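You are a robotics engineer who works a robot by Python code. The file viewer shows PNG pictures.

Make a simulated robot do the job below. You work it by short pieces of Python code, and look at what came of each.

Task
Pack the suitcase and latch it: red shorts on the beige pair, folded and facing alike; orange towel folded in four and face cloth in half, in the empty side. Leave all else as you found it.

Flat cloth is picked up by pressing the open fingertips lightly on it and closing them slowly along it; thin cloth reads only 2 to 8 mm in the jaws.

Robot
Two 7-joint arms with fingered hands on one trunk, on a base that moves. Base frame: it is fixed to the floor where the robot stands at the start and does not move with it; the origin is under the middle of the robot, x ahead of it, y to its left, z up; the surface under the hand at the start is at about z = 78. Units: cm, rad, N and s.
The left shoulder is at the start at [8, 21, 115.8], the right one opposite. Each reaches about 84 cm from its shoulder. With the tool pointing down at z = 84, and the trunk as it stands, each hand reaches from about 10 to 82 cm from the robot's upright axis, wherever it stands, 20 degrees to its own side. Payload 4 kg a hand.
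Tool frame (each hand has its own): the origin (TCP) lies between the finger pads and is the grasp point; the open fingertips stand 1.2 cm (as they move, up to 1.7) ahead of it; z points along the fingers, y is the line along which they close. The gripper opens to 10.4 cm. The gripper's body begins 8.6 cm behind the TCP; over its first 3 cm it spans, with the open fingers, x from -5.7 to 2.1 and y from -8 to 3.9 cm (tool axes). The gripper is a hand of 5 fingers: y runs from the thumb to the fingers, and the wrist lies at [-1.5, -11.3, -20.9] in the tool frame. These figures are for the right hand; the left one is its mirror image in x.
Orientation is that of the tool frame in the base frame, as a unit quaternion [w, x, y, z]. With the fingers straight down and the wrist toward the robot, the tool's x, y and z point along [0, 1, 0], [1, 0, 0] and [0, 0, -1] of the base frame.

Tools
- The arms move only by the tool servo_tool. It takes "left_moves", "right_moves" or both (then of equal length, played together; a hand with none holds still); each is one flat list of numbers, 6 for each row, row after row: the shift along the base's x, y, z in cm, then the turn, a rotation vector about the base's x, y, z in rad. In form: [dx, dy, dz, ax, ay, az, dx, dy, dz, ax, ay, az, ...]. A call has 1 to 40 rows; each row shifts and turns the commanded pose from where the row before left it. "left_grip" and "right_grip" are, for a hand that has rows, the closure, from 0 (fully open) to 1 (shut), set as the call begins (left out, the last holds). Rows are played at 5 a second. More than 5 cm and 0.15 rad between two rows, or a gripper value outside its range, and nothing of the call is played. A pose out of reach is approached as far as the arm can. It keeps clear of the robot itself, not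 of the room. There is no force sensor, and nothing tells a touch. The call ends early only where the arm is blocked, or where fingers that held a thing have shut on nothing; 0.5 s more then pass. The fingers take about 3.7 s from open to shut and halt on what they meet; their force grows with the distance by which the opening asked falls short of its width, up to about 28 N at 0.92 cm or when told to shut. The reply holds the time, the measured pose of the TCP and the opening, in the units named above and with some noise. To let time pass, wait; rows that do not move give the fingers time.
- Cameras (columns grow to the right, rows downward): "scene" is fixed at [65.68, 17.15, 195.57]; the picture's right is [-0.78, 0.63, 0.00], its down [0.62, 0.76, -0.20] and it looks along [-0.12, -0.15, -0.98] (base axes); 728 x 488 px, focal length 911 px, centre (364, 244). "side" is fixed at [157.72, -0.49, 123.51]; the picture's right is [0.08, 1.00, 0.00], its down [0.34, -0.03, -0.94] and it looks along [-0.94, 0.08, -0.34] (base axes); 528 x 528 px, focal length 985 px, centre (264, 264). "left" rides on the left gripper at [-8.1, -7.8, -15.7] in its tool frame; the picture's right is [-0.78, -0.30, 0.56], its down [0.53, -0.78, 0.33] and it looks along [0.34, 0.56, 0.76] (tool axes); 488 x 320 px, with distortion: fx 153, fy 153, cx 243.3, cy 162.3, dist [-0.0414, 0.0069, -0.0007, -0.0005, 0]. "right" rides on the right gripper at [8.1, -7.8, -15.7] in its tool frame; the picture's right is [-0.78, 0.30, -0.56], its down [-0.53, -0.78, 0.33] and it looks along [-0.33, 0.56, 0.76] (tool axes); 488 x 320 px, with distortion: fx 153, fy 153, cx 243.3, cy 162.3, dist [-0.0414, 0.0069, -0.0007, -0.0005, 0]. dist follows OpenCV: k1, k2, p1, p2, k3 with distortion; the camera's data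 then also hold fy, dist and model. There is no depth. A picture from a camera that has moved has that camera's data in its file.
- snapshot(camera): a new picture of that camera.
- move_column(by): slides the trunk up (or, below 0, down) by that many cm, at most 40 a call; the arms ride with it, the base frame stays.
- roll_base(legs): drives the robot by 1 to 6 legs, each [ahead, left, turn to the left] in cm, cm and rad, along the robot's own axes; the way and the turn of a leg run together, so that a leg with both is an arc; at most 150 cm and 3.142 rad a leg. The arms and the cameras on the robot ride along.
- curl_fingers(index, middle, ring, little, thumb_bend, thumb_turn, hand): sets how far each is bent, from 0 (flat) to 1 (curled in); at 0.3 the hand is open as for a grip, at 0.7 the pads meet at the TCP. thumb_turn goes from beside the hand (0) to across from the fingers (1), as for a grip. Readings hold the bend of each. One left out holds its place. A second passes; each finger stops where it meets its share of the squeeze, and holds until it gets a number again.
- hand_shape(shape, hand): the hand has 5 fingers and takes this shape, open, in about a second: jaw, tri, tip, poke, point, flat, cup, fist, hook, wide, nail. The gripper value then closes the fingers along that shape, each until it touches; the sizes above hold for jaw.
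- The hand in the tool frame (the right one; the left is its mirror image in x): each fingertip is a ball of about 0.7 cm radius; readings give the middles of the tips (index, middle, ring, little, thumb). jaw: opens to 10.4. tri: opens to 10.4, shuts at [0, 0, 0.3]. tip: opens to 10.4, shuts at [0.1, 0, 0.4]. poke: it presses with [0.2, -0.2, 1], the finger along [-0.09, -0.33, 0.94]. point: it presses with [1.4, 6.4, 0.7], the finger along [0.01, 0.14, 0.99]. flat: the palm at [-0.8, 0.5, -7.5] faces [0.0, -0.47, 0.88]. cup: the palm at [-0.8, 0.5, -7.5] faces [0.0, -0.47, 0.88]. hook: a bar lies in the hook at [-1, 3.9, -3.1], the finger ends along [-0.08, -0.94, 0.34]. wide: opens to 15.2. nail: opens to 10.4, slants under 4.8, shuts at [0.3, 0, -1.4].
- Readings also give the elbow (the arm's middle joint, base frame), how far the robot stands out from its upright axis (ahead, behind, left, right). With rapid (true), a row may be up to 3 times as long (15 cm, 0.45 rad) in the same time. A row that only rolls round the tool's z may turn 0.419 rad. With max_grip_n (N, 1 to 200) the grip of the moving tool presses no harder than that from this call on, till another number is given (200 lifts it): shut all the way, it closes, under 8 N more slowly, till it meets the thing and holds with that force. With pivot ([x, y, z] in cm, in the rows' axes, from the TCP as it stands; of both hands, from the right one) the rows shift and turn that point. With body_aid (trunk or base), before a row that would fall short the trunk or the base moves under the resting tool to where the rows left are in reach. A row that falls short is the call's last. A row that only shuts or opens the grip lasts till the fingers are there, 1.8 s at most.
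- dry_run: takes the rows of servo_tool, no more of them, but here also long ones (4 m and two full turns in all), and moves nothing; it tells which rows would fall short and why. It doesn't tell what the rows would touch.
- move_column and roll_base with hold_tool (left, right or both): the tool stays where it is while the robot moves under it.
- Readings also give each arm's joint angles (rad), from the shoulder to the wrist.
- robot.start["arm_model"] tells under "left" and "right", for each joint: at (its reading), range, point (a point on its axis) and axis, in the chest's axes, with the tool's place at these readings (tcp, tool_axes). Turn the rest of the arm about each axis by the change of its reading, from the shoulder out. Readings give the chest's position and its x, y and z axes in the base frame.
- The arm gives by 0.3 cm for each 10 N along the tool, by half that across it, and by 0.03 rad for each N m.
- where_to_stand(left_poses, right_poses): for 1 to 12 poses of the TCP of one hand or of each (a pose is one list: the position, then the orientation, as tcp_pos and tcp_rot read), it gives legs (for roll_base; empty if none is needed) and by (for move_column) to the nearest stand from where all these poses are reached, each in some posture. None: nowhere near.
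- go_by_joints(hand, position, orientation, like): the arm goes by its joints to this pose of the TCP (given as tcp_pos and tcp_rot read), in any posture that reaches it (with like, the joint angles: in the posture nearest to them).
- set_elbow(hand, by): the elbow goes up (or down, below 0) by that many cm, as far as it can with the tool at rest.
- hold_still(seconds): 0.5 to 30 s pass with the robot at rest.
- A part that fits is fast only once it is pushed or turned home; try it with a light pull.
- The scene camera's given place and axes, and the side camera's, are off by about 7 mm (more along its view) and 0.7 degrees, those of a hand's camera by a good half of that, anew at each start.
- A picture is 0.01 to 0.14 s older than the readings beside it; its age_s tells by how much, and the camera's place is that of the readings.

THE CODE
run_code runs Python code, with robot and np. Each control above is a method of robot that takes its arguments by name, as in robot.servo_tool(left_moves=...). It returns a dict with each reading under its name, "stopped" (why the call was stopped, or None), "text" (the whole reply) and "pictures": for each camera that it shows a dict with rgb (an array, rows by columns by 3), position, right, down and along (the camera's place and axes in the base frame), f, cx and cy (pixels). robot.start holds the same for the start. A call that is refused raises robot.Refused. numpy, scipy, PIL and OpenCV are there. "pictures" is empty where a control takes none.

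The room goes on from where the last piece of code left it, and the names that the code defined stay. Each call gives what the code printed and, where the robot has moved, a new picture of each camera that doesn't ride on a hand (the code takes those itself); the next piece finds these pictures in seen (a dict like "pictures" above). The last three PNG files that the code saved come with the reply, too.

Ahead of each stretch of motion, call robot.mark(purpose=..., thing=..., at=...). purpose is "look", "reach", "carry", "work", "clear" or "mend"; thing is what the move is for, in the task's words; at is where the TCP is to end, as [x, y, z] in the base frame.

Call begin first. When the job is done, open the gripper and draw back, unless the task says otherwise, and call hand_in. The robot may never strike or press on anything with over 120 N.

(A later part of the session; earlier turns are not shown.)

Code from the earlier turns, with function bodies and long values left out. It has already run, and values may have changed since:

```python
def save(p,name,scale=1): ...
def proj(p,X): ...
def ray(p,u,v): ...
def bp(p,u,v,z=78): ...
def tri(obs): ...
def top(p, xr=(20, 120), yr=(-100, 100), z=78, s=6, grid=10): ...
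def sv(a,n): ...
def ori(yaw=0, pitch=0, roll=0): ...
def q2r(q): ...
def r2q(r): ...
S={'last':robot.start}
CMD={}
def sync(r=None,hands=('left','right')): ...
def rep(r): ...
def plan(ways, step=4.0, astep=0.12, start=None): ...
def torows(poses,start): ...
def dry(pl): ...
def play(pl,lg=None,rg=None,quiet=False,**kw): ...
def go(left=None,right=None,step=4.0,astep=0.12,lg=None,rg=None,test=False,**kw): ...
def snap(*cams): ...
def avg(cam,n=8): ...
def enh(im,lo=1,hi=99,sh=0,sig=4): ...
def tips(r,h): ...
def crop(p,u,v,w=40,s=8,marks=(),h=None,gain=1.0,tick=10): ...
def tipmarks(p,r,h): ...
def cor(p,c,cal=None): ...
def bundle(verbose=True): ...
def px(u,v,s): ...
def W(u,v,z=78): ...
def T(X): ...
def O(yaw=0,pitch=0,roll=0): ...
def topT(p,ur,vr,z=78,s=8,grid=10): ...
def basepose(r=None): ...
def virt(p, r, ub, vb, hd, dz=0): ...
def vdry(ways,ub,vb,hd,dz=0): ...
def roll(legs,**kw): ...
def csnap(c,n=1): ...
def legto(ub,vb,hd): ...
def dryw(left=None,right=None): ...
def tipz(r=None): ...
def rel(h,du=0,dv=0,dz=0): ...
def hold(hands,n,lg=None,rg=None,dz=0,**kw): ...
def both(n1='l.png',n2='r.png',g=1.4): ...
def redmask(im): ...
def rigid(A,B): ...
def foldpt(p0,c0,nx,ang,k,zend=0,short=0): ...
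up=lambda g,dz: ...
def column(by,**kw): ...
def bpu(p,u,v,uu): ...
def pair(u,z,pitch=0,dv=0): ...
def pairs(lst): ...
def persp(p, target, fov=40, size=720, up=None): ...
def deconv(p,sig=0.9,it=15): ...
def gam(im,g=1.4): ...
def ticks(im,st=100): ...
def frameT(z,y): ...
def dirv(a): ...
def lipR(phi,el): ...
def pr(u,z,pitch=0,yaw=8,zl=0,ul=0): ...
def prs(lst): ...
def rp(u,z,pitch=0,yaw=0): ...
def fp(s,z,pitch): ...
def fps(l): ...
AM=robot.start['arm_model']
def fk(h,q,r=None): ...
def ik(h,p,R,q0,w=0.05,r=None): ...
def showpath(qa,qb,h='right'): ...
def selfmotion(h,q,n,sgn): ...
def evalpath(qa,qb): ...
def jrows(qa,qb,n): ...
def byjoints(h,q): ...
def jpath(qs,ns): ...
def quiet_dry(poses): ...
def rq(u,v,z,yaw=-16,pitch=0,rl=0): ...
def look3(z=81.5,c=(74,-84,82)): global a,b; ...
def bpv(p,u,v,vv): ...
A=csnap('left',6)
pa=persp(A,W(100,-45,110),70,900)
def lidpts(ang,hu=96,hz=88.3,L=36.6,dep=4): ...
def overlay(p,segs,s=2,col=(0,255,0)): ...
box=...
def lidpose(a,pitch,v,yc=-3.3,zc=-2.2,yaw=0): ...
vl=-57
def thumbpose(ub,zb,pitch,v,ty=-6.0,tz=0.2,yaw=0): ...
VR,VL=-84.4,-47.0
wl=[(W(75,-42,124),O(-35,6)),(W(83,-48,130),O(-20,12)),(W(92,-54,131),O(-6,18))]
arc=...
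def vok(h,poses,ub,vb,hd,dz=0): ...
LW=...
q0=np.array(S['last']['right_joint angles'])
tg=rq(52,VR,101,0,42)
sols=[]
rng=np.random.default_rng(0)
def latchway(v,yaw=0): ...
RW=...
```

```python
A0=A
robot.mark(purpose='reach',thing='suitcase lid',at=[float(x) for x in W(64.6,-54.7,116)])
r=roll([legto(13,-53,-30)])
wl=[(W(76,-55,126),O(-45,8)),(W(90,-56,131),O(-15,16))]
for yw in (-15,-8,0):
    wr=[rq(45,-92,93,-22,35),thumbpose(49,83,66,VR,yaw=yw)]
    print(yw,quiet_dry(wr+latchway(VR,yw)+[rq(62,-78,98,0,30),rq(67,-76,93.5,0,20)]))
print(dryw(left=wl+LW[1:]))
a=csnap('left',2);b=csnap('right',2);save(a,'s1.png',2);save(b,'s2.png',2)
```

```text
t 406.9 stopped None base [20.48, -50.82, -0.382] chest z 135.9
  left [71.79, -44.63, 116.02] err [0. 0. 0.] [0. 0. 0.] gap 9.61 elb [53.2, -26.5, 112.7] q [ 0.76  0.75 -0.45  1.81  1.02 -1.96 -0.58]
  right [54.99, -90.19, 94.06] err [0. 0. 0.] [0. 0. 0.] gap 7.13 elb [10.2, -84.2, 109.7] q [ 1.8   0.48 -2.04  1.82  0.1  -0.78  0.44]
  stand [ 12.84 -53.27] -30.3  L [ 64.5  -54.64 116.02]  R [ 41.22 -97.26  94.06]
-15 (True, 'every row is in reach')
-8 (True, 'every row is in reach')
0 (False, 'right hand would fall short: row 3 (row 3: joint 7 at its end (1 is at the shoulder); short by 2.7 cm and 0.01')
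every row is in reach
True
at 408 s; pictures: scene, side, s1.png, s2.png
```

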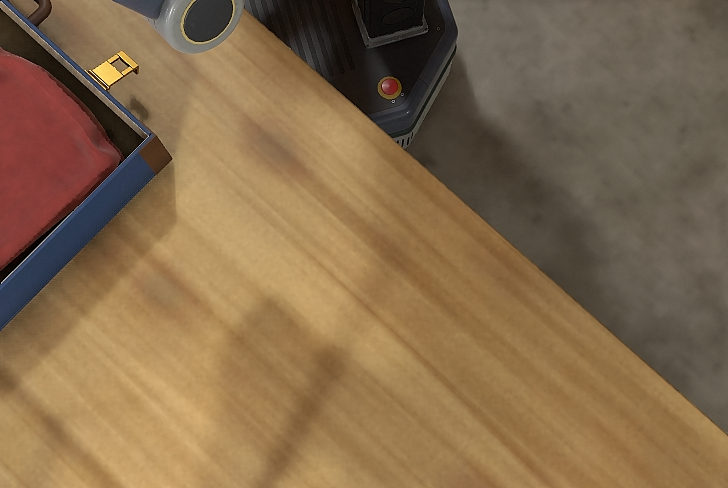

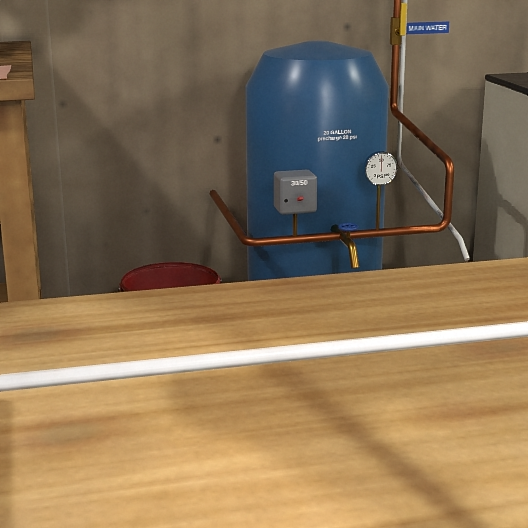

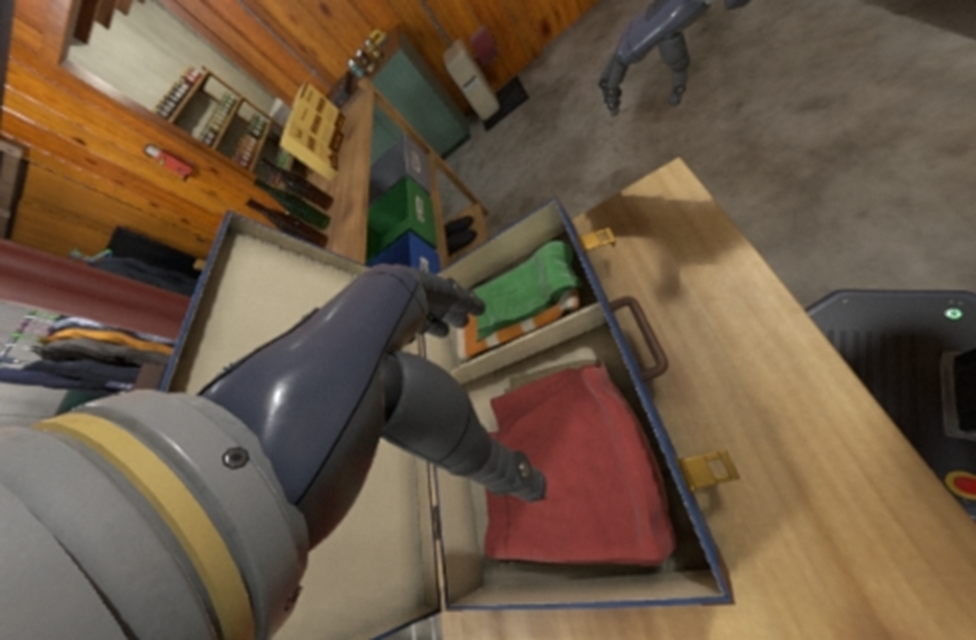

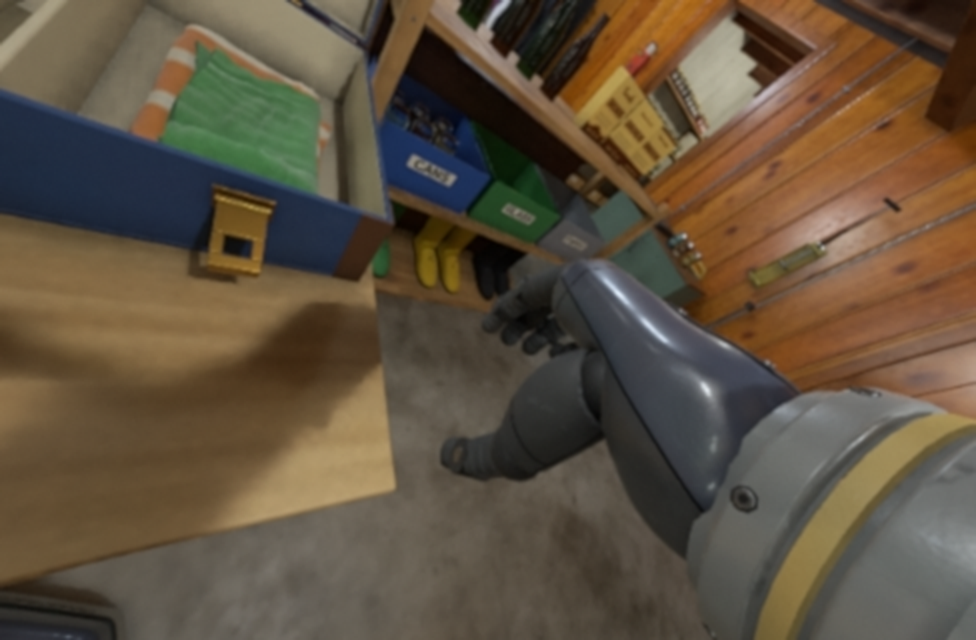

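```python
A1=a;B1=b
YR=-10
wr=[rq(45,-92,93,-22,35),thumbpose(49,83,66,VR,yaw=YR)]
print(dryw(left=wl,right=wr))
robot.mark(purpose='reach',thing='suitcase lid',at=[float(x) for x in wl[-1][0]])
r=go(left=wl,right=wr,step=4,astep=0.12,lg=0,rg=0)
a=csnap('left',3);b=csnap('right',3)
L_=lidpts(100.3,96.3,88.1,36.9,4.2)
sv(overlay(a,L_+box,2.5),'s1.png'); sv(overlay(b,L_+box,2.5),'s2.png')
sv(gam(persp(a,W(110,-55,122),90,900)['rgb'],1.3),'s3.png')
```

```text
every row is in reach
True
t 412.6 stopped None base [20.48, -50.82, -0.382] chest z 135.86
  left [97.34, -42.26, 130.94] err [ 0.12 -0.01 -0.06] [-0.004  0.004  0.   ] gap 9.61 elb [63.4, -27.2, 126.3] q [ 0.6   1.31 -0.54  1.23  0.44 -1.46  0.3 ]
  right [63.09, -76.39, 88.48] err [ 0.03  0.01 -0.08] [ 0.001 -0.003  0.   ] gap 9.67 elb [19.8, -85.1, 108.3] q [ 1.06  0.37 -2.14  0.85 -2.26 -1.14  2.88]
at 413 s; pictures: scene, side, s1.png, s2.png, s3.png
```

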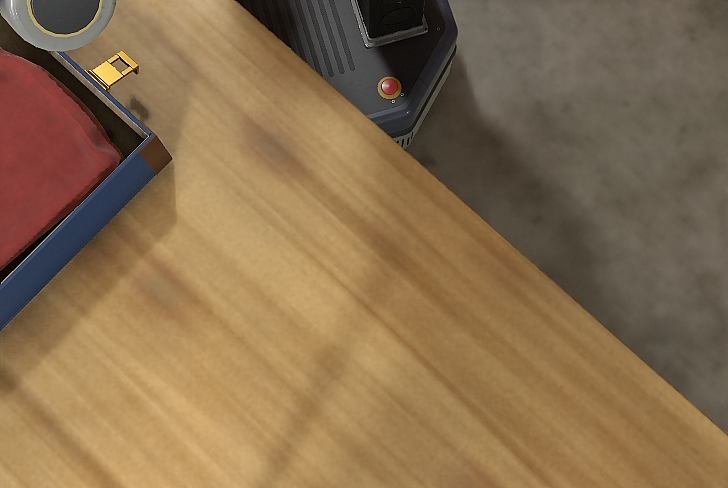

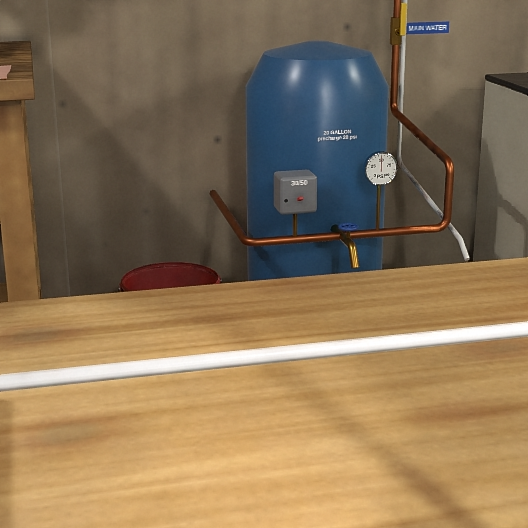

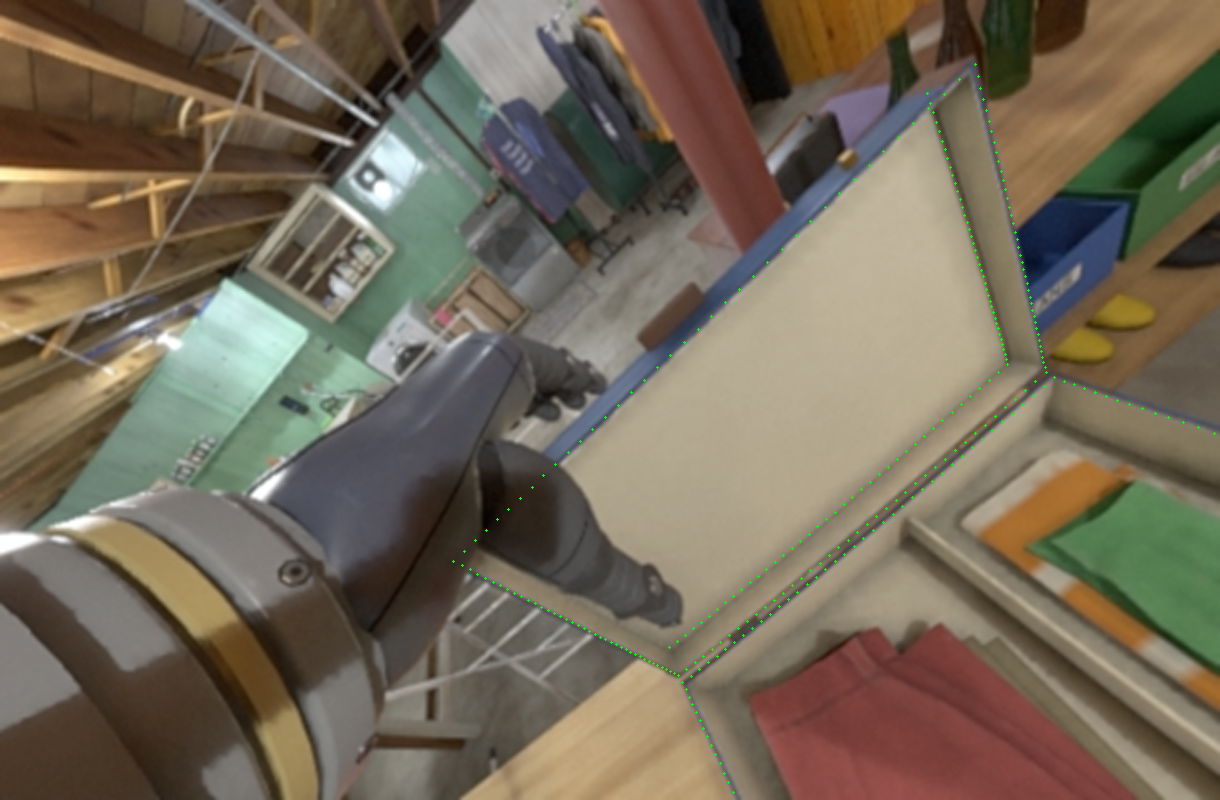

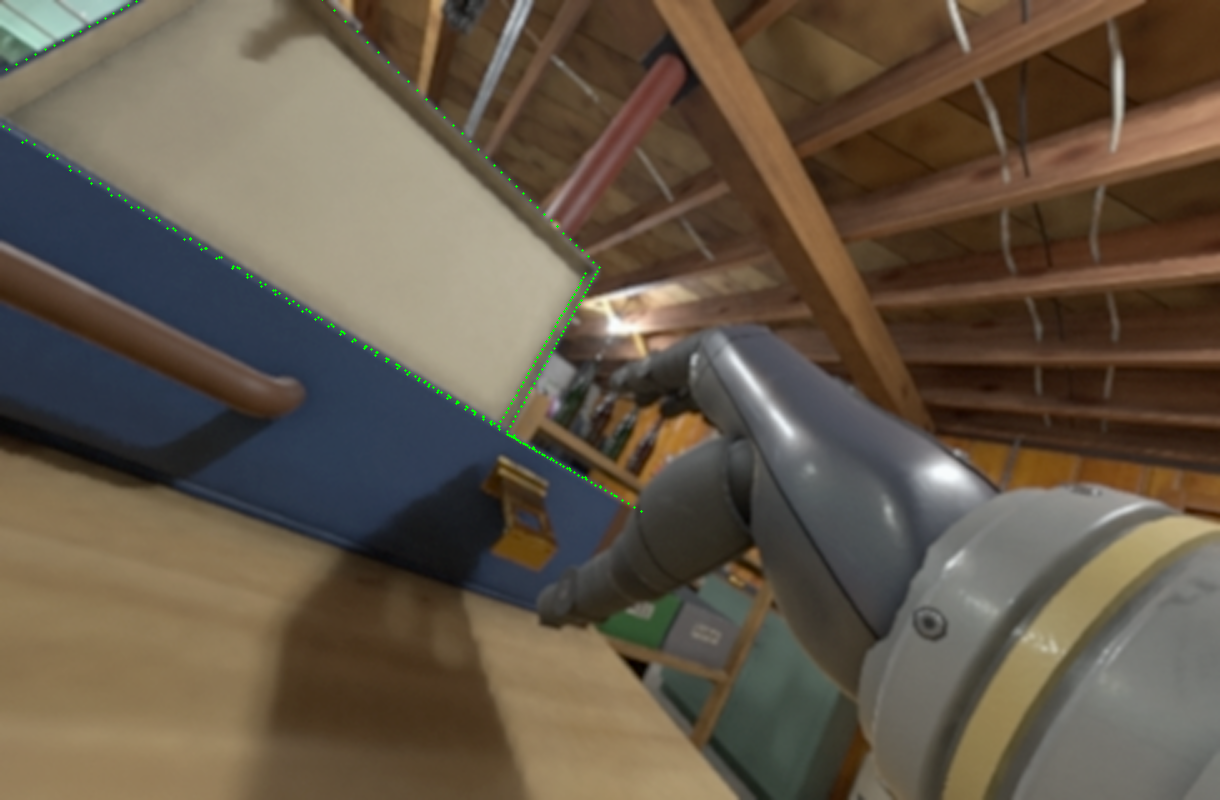

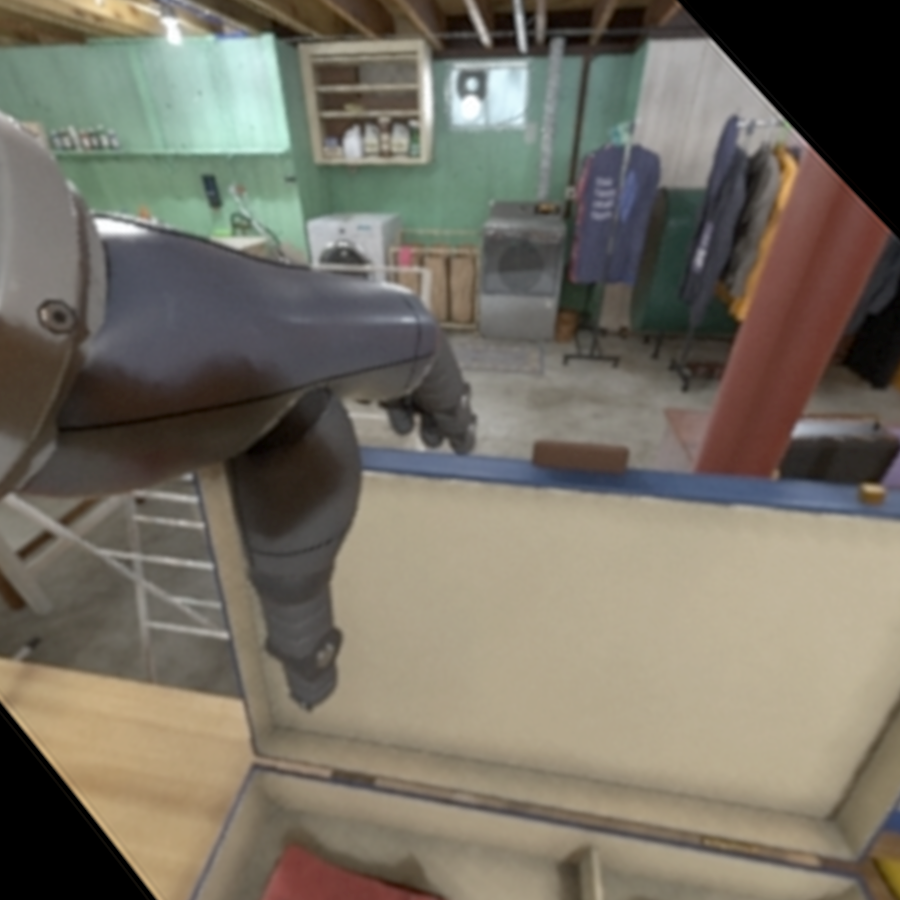

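```python
pc=persp(a,W(110,-55,122),90,900)
for nm,obs in dict(rack=[(pc,429,270),(pa,422,183)],tabL=[(pc,534,442),(pa,637,218)],tabR=[(pc,628,448),(pa,713,214)]).items():
    X,e=tri(obs); print(nm,T(X),e)
print(T(a['position']),T(b['position']),T(B1['position']))
m1=persp(b,W(55,-84.4,84),30,700); m2=persp(B1,W(55,-84.4,84),24,700)
sv(np.hstack([gam(m1['rgb'],1.6),gam(m2['rgb'],1.4)]),'s1.png')
sv(gam(persp(a,W(105,-70,124),50,900)['rgb'],1.3),'s3.png')
```

```text
rack [134.83 -49.09 129.61] [array([ 6.8, 21. ]), array([ -8.6, -23.5])]
tabL [106.23 -62.04 125.93] [array([-0.2, -0.3]), array([0.3, 0.3])]
tabR [106.17 -68.86 126.11] [array([0., 0.]), array([-0., -0.])]
[ 76.71 -60.45 144.05] [ 35.96 -74.41  87.75] [ 35.96 -85.45 107.25]
at 413 s; pictures: s1.png, s3.png
```

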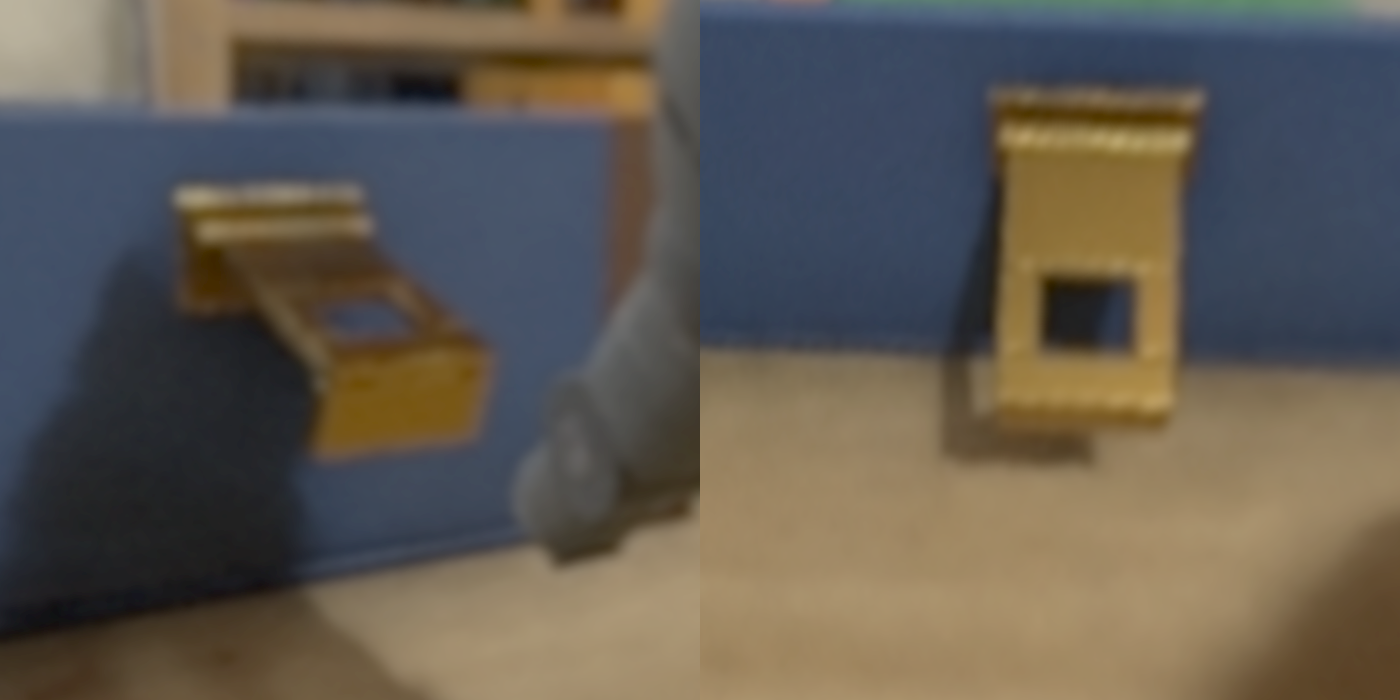

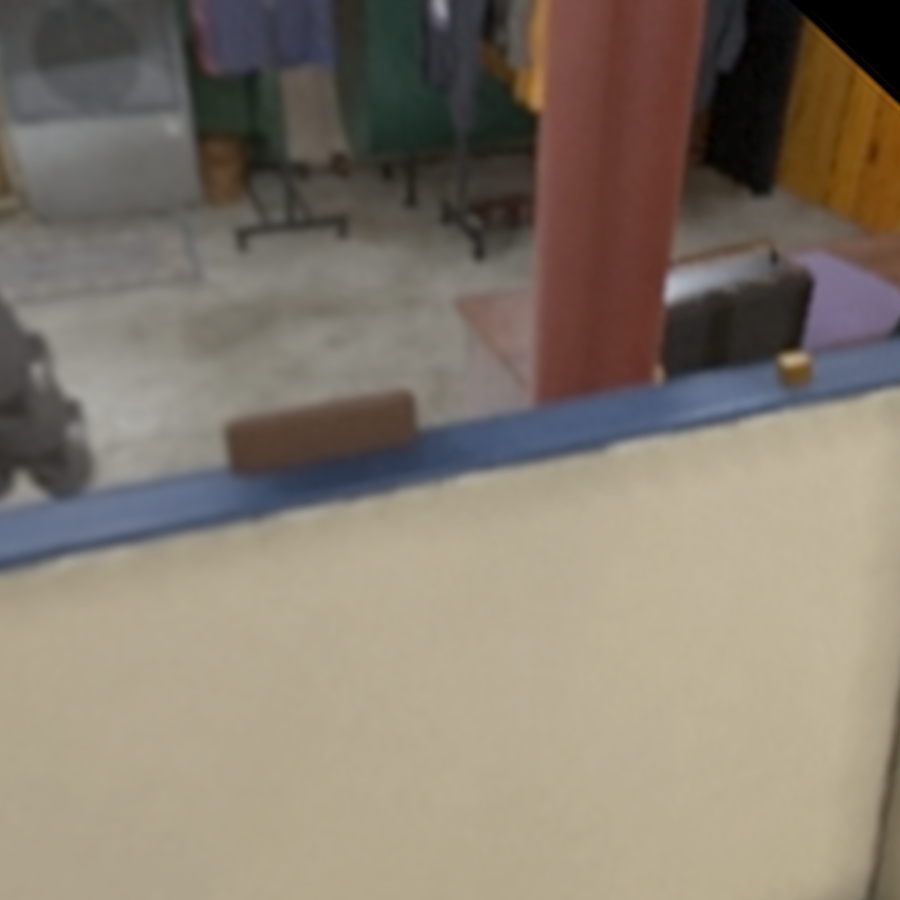

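```python
vl=-56.5
def arcpose(a_): return lidpose(a_,np.interp(a_,[4,30,60,100],[60,48,34,21]),vl,np.interp(a_,[76,90,100],[-3.3,-1.6,-0.9]),np.interp(a_,[55,75,90,100],[-2.3,-3.2,-4.3,-4.5]))
w=[lidpose(100.3,20,vl,-1.5,4.5),lidpose(100.3,21,vl,-1.2,0),arcpose(100.3)]
arc=[arcpose(a_) for a_ in [96,90,84,76,68,60,52,44,36,28,20,12,6,4.3]]
ok=dryw(left=w+arc)
if ok:
    robot.mark(purpose='reach',thing='suitcase lid',at=[float(x) for x in w[-1][0]])
    r=go(left=w,step=[3.3,2.3,1.5],lg=0.12)
    print(np.round([T(x) for x in tips(r,'left')],1))
    a=csnap('left',2);b=csnap('right',2)
    sv(overlay(a,L_+box,2.5),'s1.png'); sv(gam(persp(a,W(104,-57,123),55,900)['rgb'],1.3),'s3.png')
```

```text
every row is in reach
t 418.4 stopped None base [20.48, -50.82, -0.382] chest z 135.86
  left [112.68, -40.54, 120.45] err [ 0.21 -0.04 -0.08] [-0.003  0.003 -0.002] gap 9.21 elb [65.4, -34.6, 131.0] q [ 0.34  1.46 -0.58  0.27  0.16 -0.75  0.51]
  right [63.15, -76.45, 88.44] err [ 0.09 -0.05 -0.12] [0.    0.    0.001] gap 9.67 elb [19.8, -85.2, 108.3] q [ 1.06  0.37 -2.14  0.85 -2.25 -1.14  2.88]
[[110.7 -57.2 122. ]
 [110.6 -55.4 121.9]
 [110.5 -53.9 122.2]
 [109.9 -52.3 123.9]
 [100.7 -56.6 118.3]]
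at 419 s; pictures: scene, side, s1.png, s3.png
```

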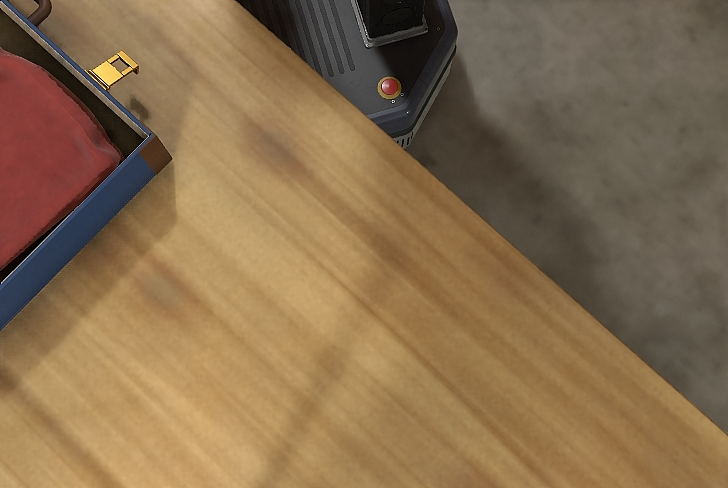

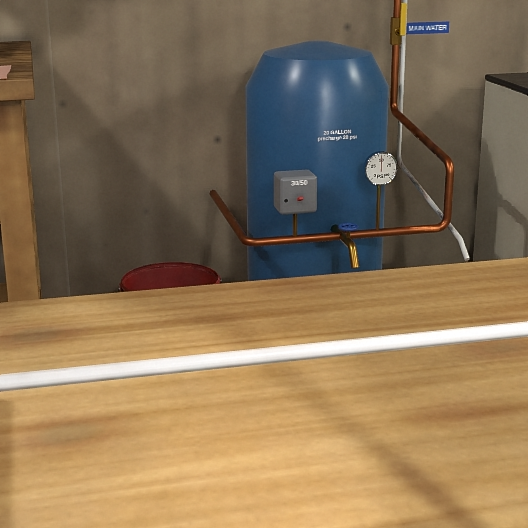

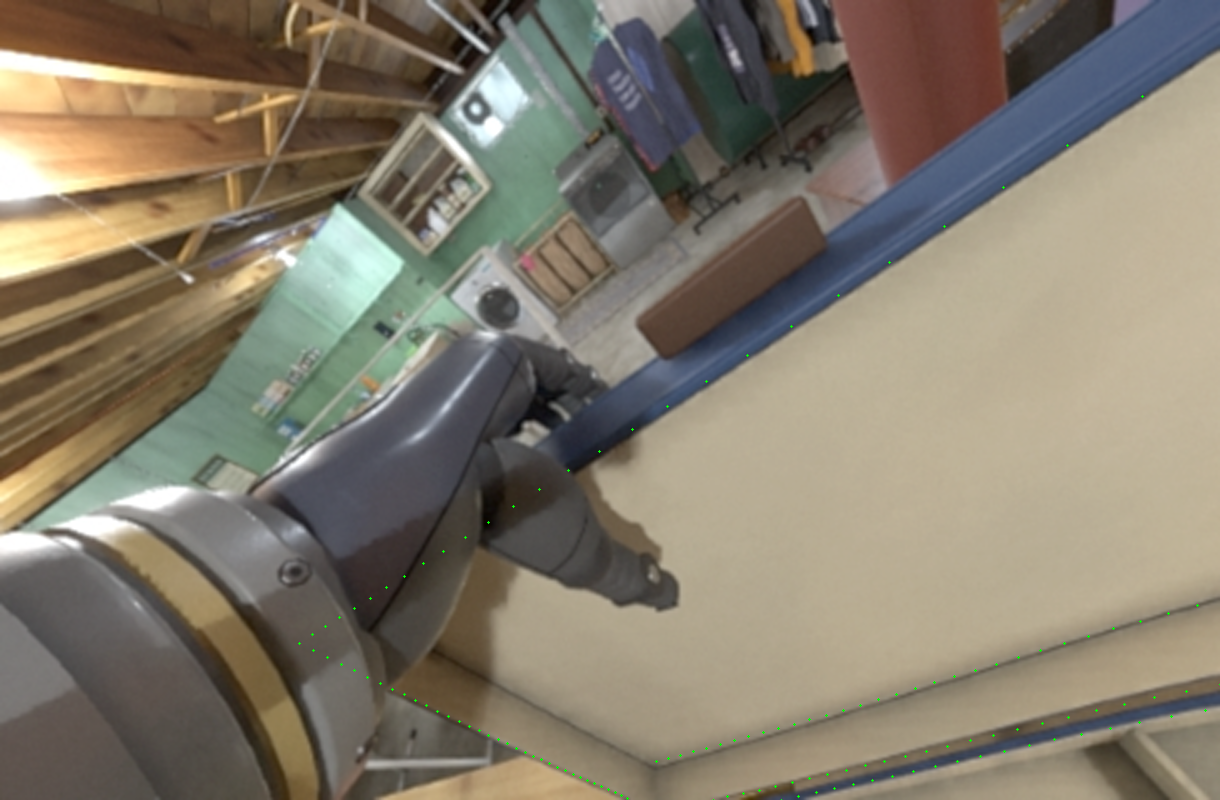

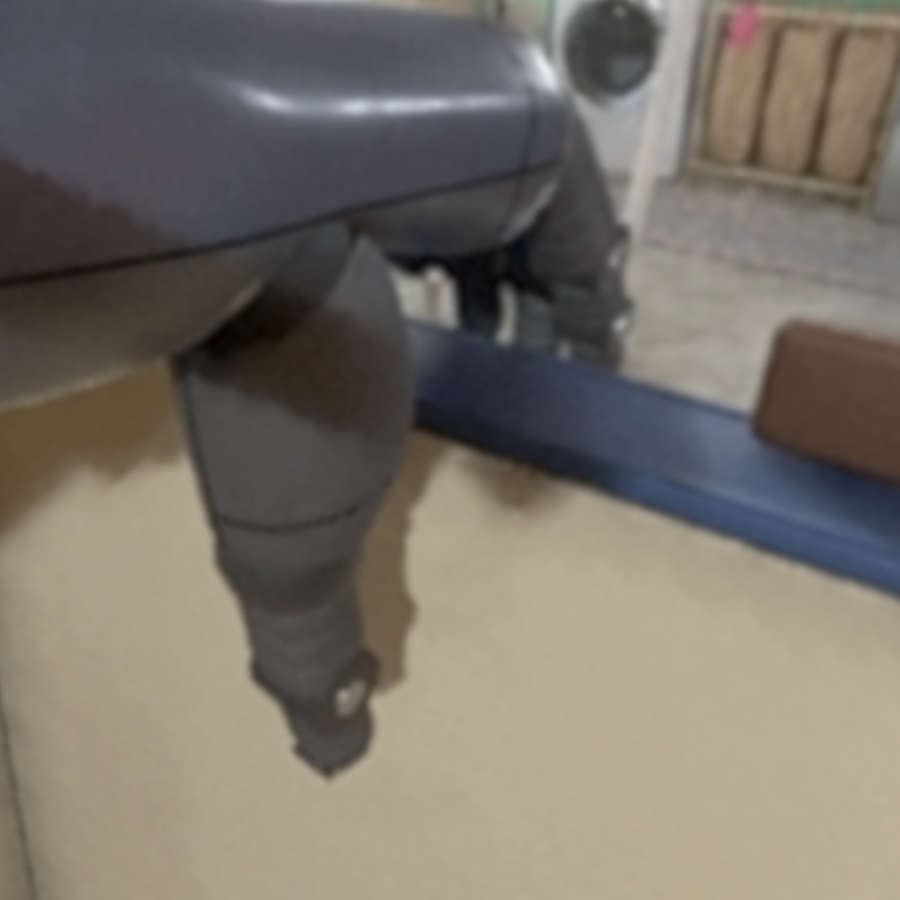

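```python
robot.mark(purpose='work',thing='suitcase lid',at=[float(x) for x in arcpose(58)[0]])
r=go(left=[arcpose(a_) for a_ in [98.5,96.5,94,91,88,85,82,79,76,73,70,66,62,58]],step=5,lg=0.34)
print(np.round([T(x) for x in tips(r,'left')],1))
a=csnap('left',2);b=csnap('right',2)
def lidov(p,ang): return overlay(p,lidpts(ang,96.3,88.1,36.9,4.2)+box,2.5)
sv(lidov(a,58),'s1.png'); sv(lidov(b,58),'s2.png')
```

```text
t 422.3 stopped None base [20.48, -50.82, -0.382] chest z 135.88
  left [88.22, -44.14, 119.26] err [-0.01 -0.06 -0.03] [-0.003  0.     0.001] gap 7.13 elb [51.8, -27.4, 111.4] q [ 0.7   0.66 -0.88  1.83 -0.34 -1.31  0.78]
  right [63.09, -76.47, 88.48] err [ 0.03 -0.07 -0.08] [ 0.    -0.002 -0.001] gap 9.67 elb [19.9, -85.2, 108.3] q [ 1.06  0.37 -2.13  0.85 -2.26 -1.14  2.88]
[[ 84.4 -57.2 121.2]
 [ 84.5 -55.4 121.2]
 [ 84.3 -53.8 121.6]
 [ 83.5 -52.3 122.5]
 [ 77.4 -56.6 116.6]]
at 423 s; pictures: scene, side, s1.png, s2.png
```

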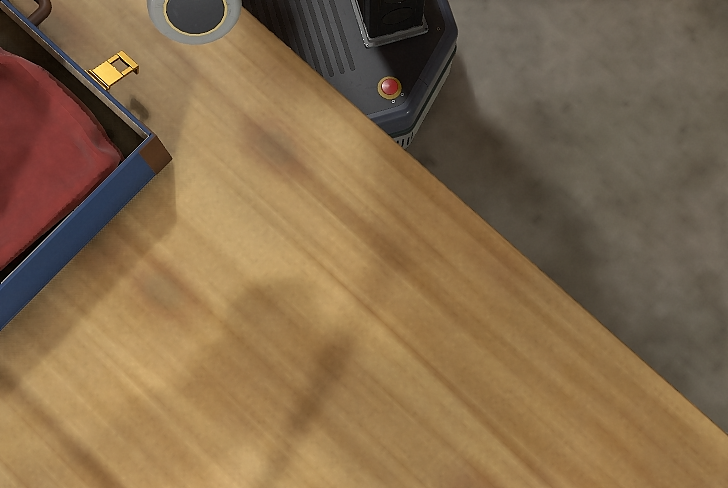

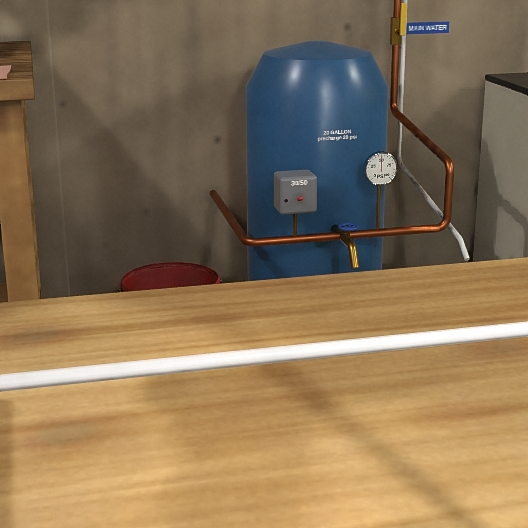

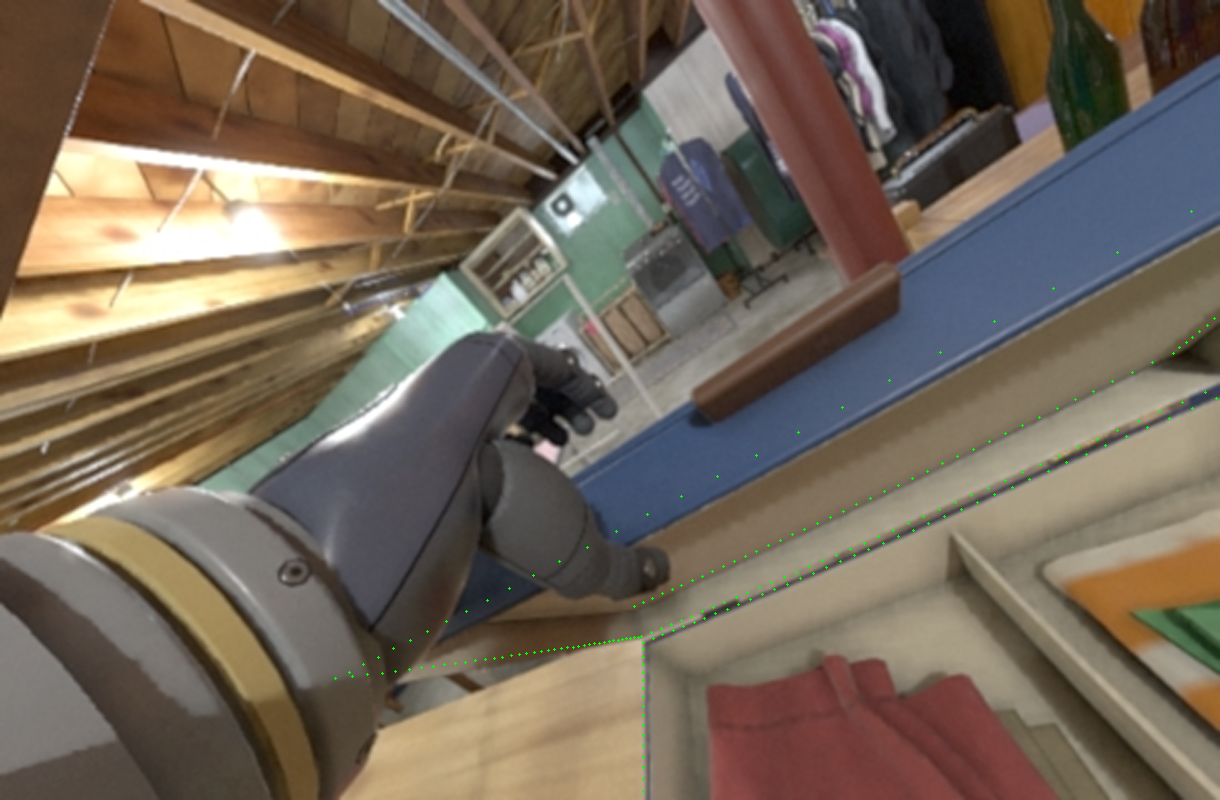

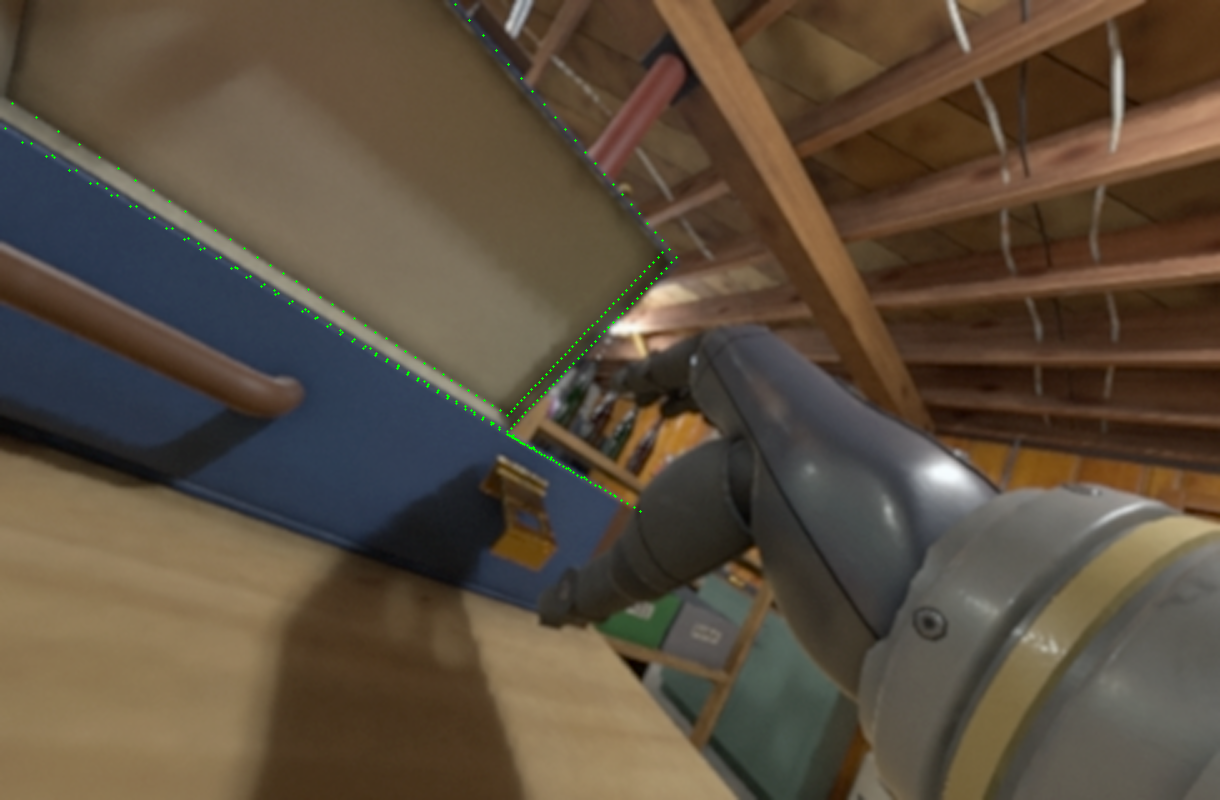

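```python
TY,TZ=[float(x) for x in S['last']['left_fingertips'][4][1:]]; print(TY,TZ)
def lball(u,z,p): return thumbpose(u,z,p,vl,TY,TZ)
w=[arcpose(a_) for a_ in [54,49,44,39,34,29,24,19,15,11,8]]+[lball(61.0,90.2,60),lball(60.6,89.5,60)]
for p,R in w[-4:]: print(T(p+R.apply([0,TY,TZ])))
robot.mark(purpose='work',thing='suitcase lid',at=[float(x) for x in w[-1][0]])
r=go(left=w,step=5)
print(np.round([T(x) for x in tips(r,'left')],1), T(r['left_elbow']))
a=csnap('left',2);b=csnap('right',2)
sv(lidov(a,3.5),'s1.png'); sv(lidov(b,3.5),'s2.png')
```

```text
-4.36 0.24
[ 61.62 -56.5   92.86]
[ 61.36 -56.5   90.99]
[ 61.  -56.5  90.2]
[ 60.6 -56.5  89.5]
t 426.0 stopped None base [20.48, -50.82, -0.382] chest z 135.96
  left [70.17, -46.83, 93.35] err [ 0.02 -0.08 -0.05] [ 0.001 -0.002 -0.004] gap 6.94 elb [24.7, -33.1, 108.0] q [ 0.37 -0.32 -0.55  1.29 -2.36 -1.01  2.35]
  right [63.09, -76.49, 88.46] err [ 0.03 -0.09 -0.1 ] [ 0.    -0.002 -0.001] gap 9.67 elb [20.0, -85.1, 108.3] q [ 1.05  0.37 -2.13  0.84 -2.26 -1.14  2.88]
[[ 65.  -57.2  96.7]
 [ 65.  -55.5  96.7]
 [ 64.8 -53.8  97. ]
 [ 63.7 -52.4  97.7]
 [ 60.7 -56.6  89.7]] [ 19.6  -36.35 108.  ]
at 427 s; pictures: scene, side, s1.png, s2.png
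```

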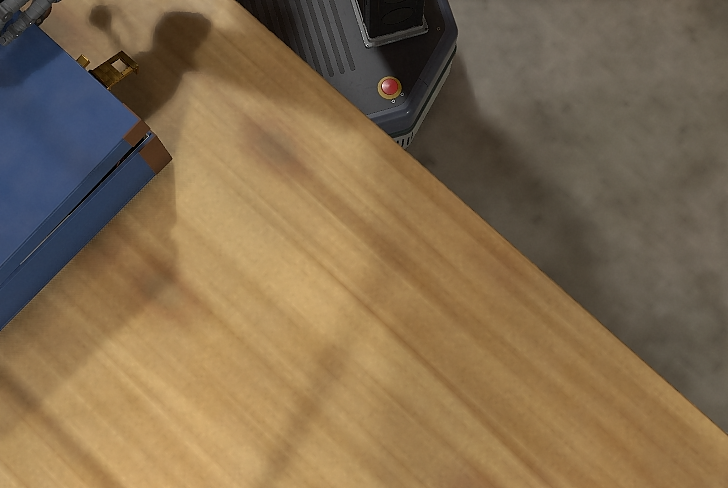

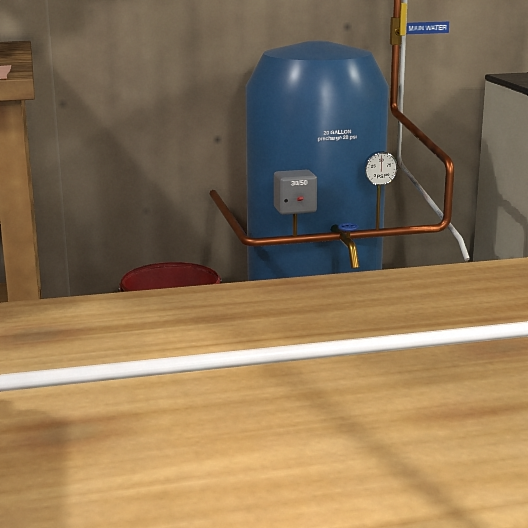

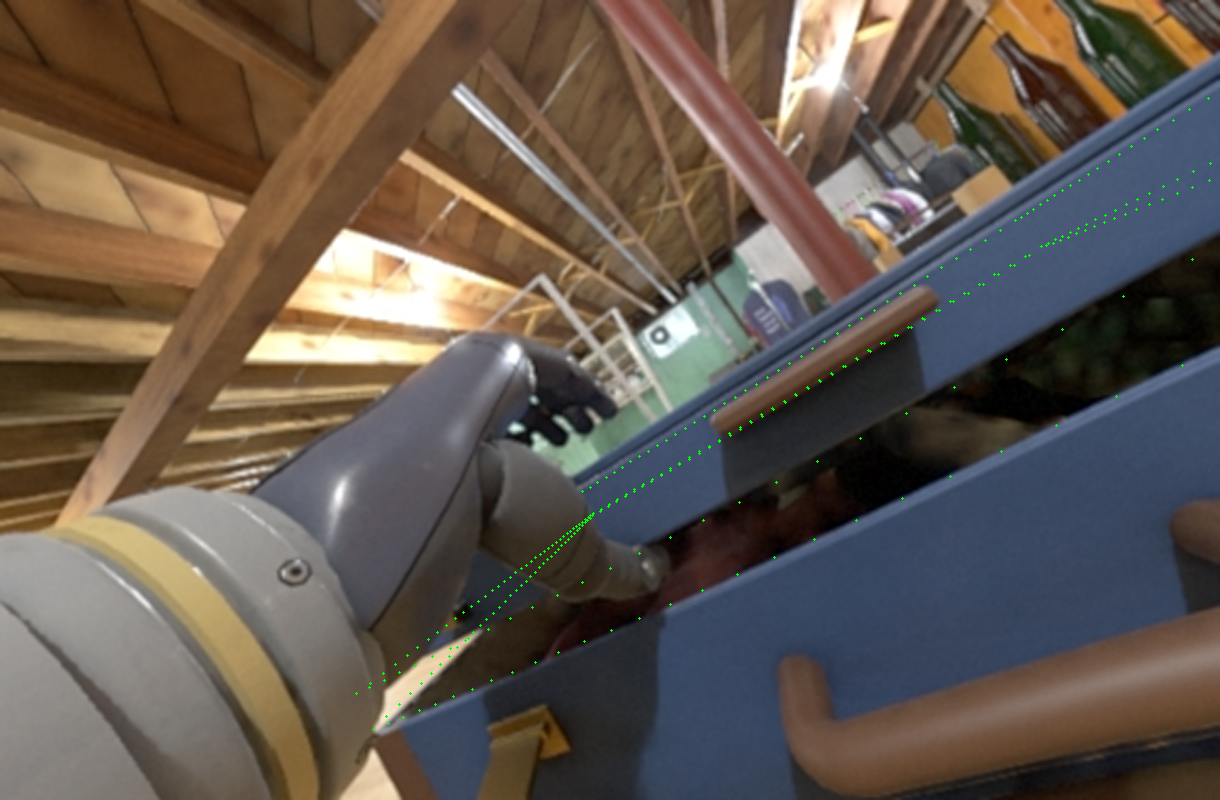

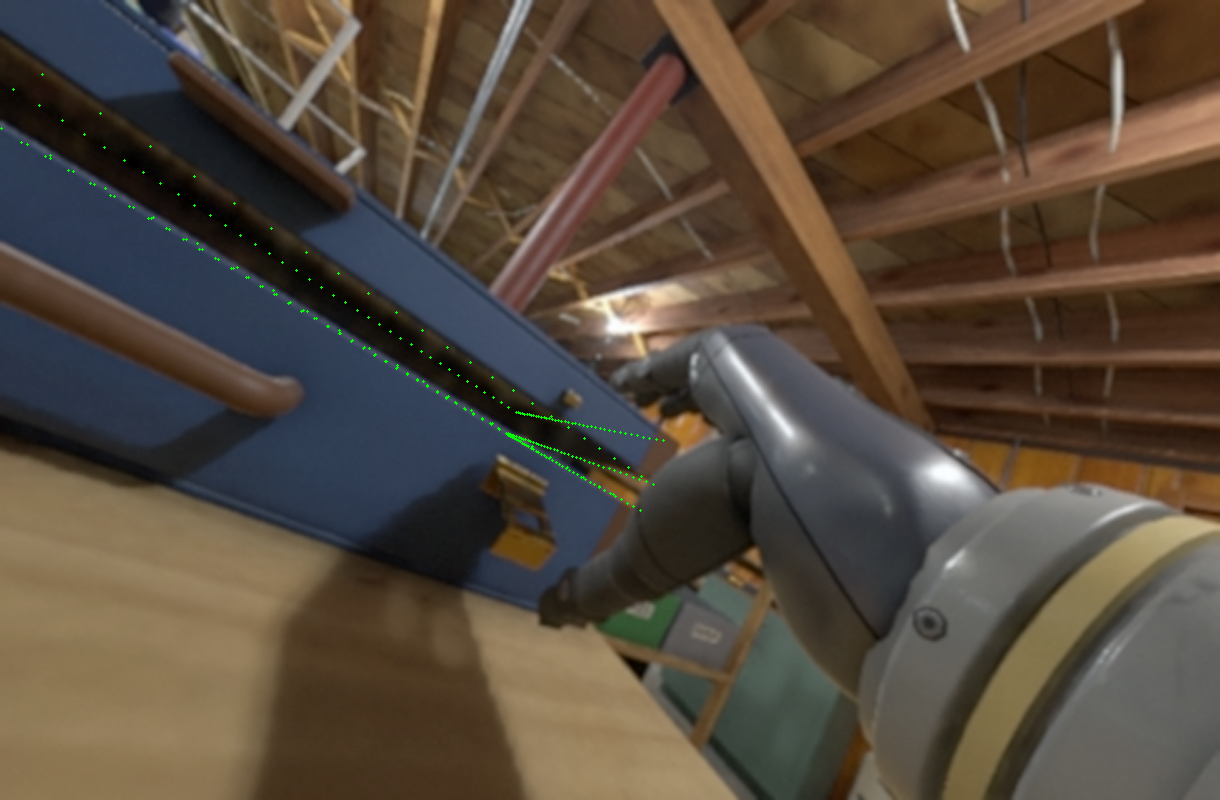

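```python
w=[lball(60.0,88.9,60),lball(59.2,88.75,60),lball(58.6,88.45,60),lball(57.4,87.6,60)]
robot.mark(purpose='work',thing='suitcase lid',at=[float(x) for x in w[-1][0]])
r=go(left=w,step=[0.43,0.28,0.23,0.75])
print(np.round([T(x) for x in tips(r,'left')],1), T(r['left_elbow']))
a=csnap('left',3);b=csnap('right',3)
sv(lidov(a,0),'s1.png'); 
m3=persp(b,W(57,-84.4,88),34,800); m4=persp(a,W(57,-47,88),34,800)
sv(np.hstack([gam(m3['rgb'],1.6),gam(m4['rgb'],1.4)]),'s2.png')
```

```text
t 429.8 stopped None base [20.48, -50.82, -0.382] chest z 135.96
  left [67.11, -47.23, 91.45] err [ 0.12 -0.01 -0.05] [ 0.002  0.001 -0.005] gap 7.13 elb [23.9, -32.7, 108.41] q [ 0.34 -0.35 -0.56  1.22 -2.37 -1.11  2.39]
  right [63.09, -76.51, 88.46] err [ 0.03 -0.11 -0.1 ] [ 0.    -0.002 -0.001] gap 9.67 elb [20.0, -85.1, 108.3] q [ 1.05  0.37 -2.13  0.84 -2.26 -1.14  2.88]
[[ 61.9 -57.2  94.8]
 [ 61.9 -55.4  94.8]
 [ 61.7 -53.8  95. ]
 [ 60.6 -52.4  95.8]
 [ 57.6 -56.5  87.8]] [ 18.87 -35.84 108.41]
at 431 s; pictures: scene, side, s1.png, s2.png
```

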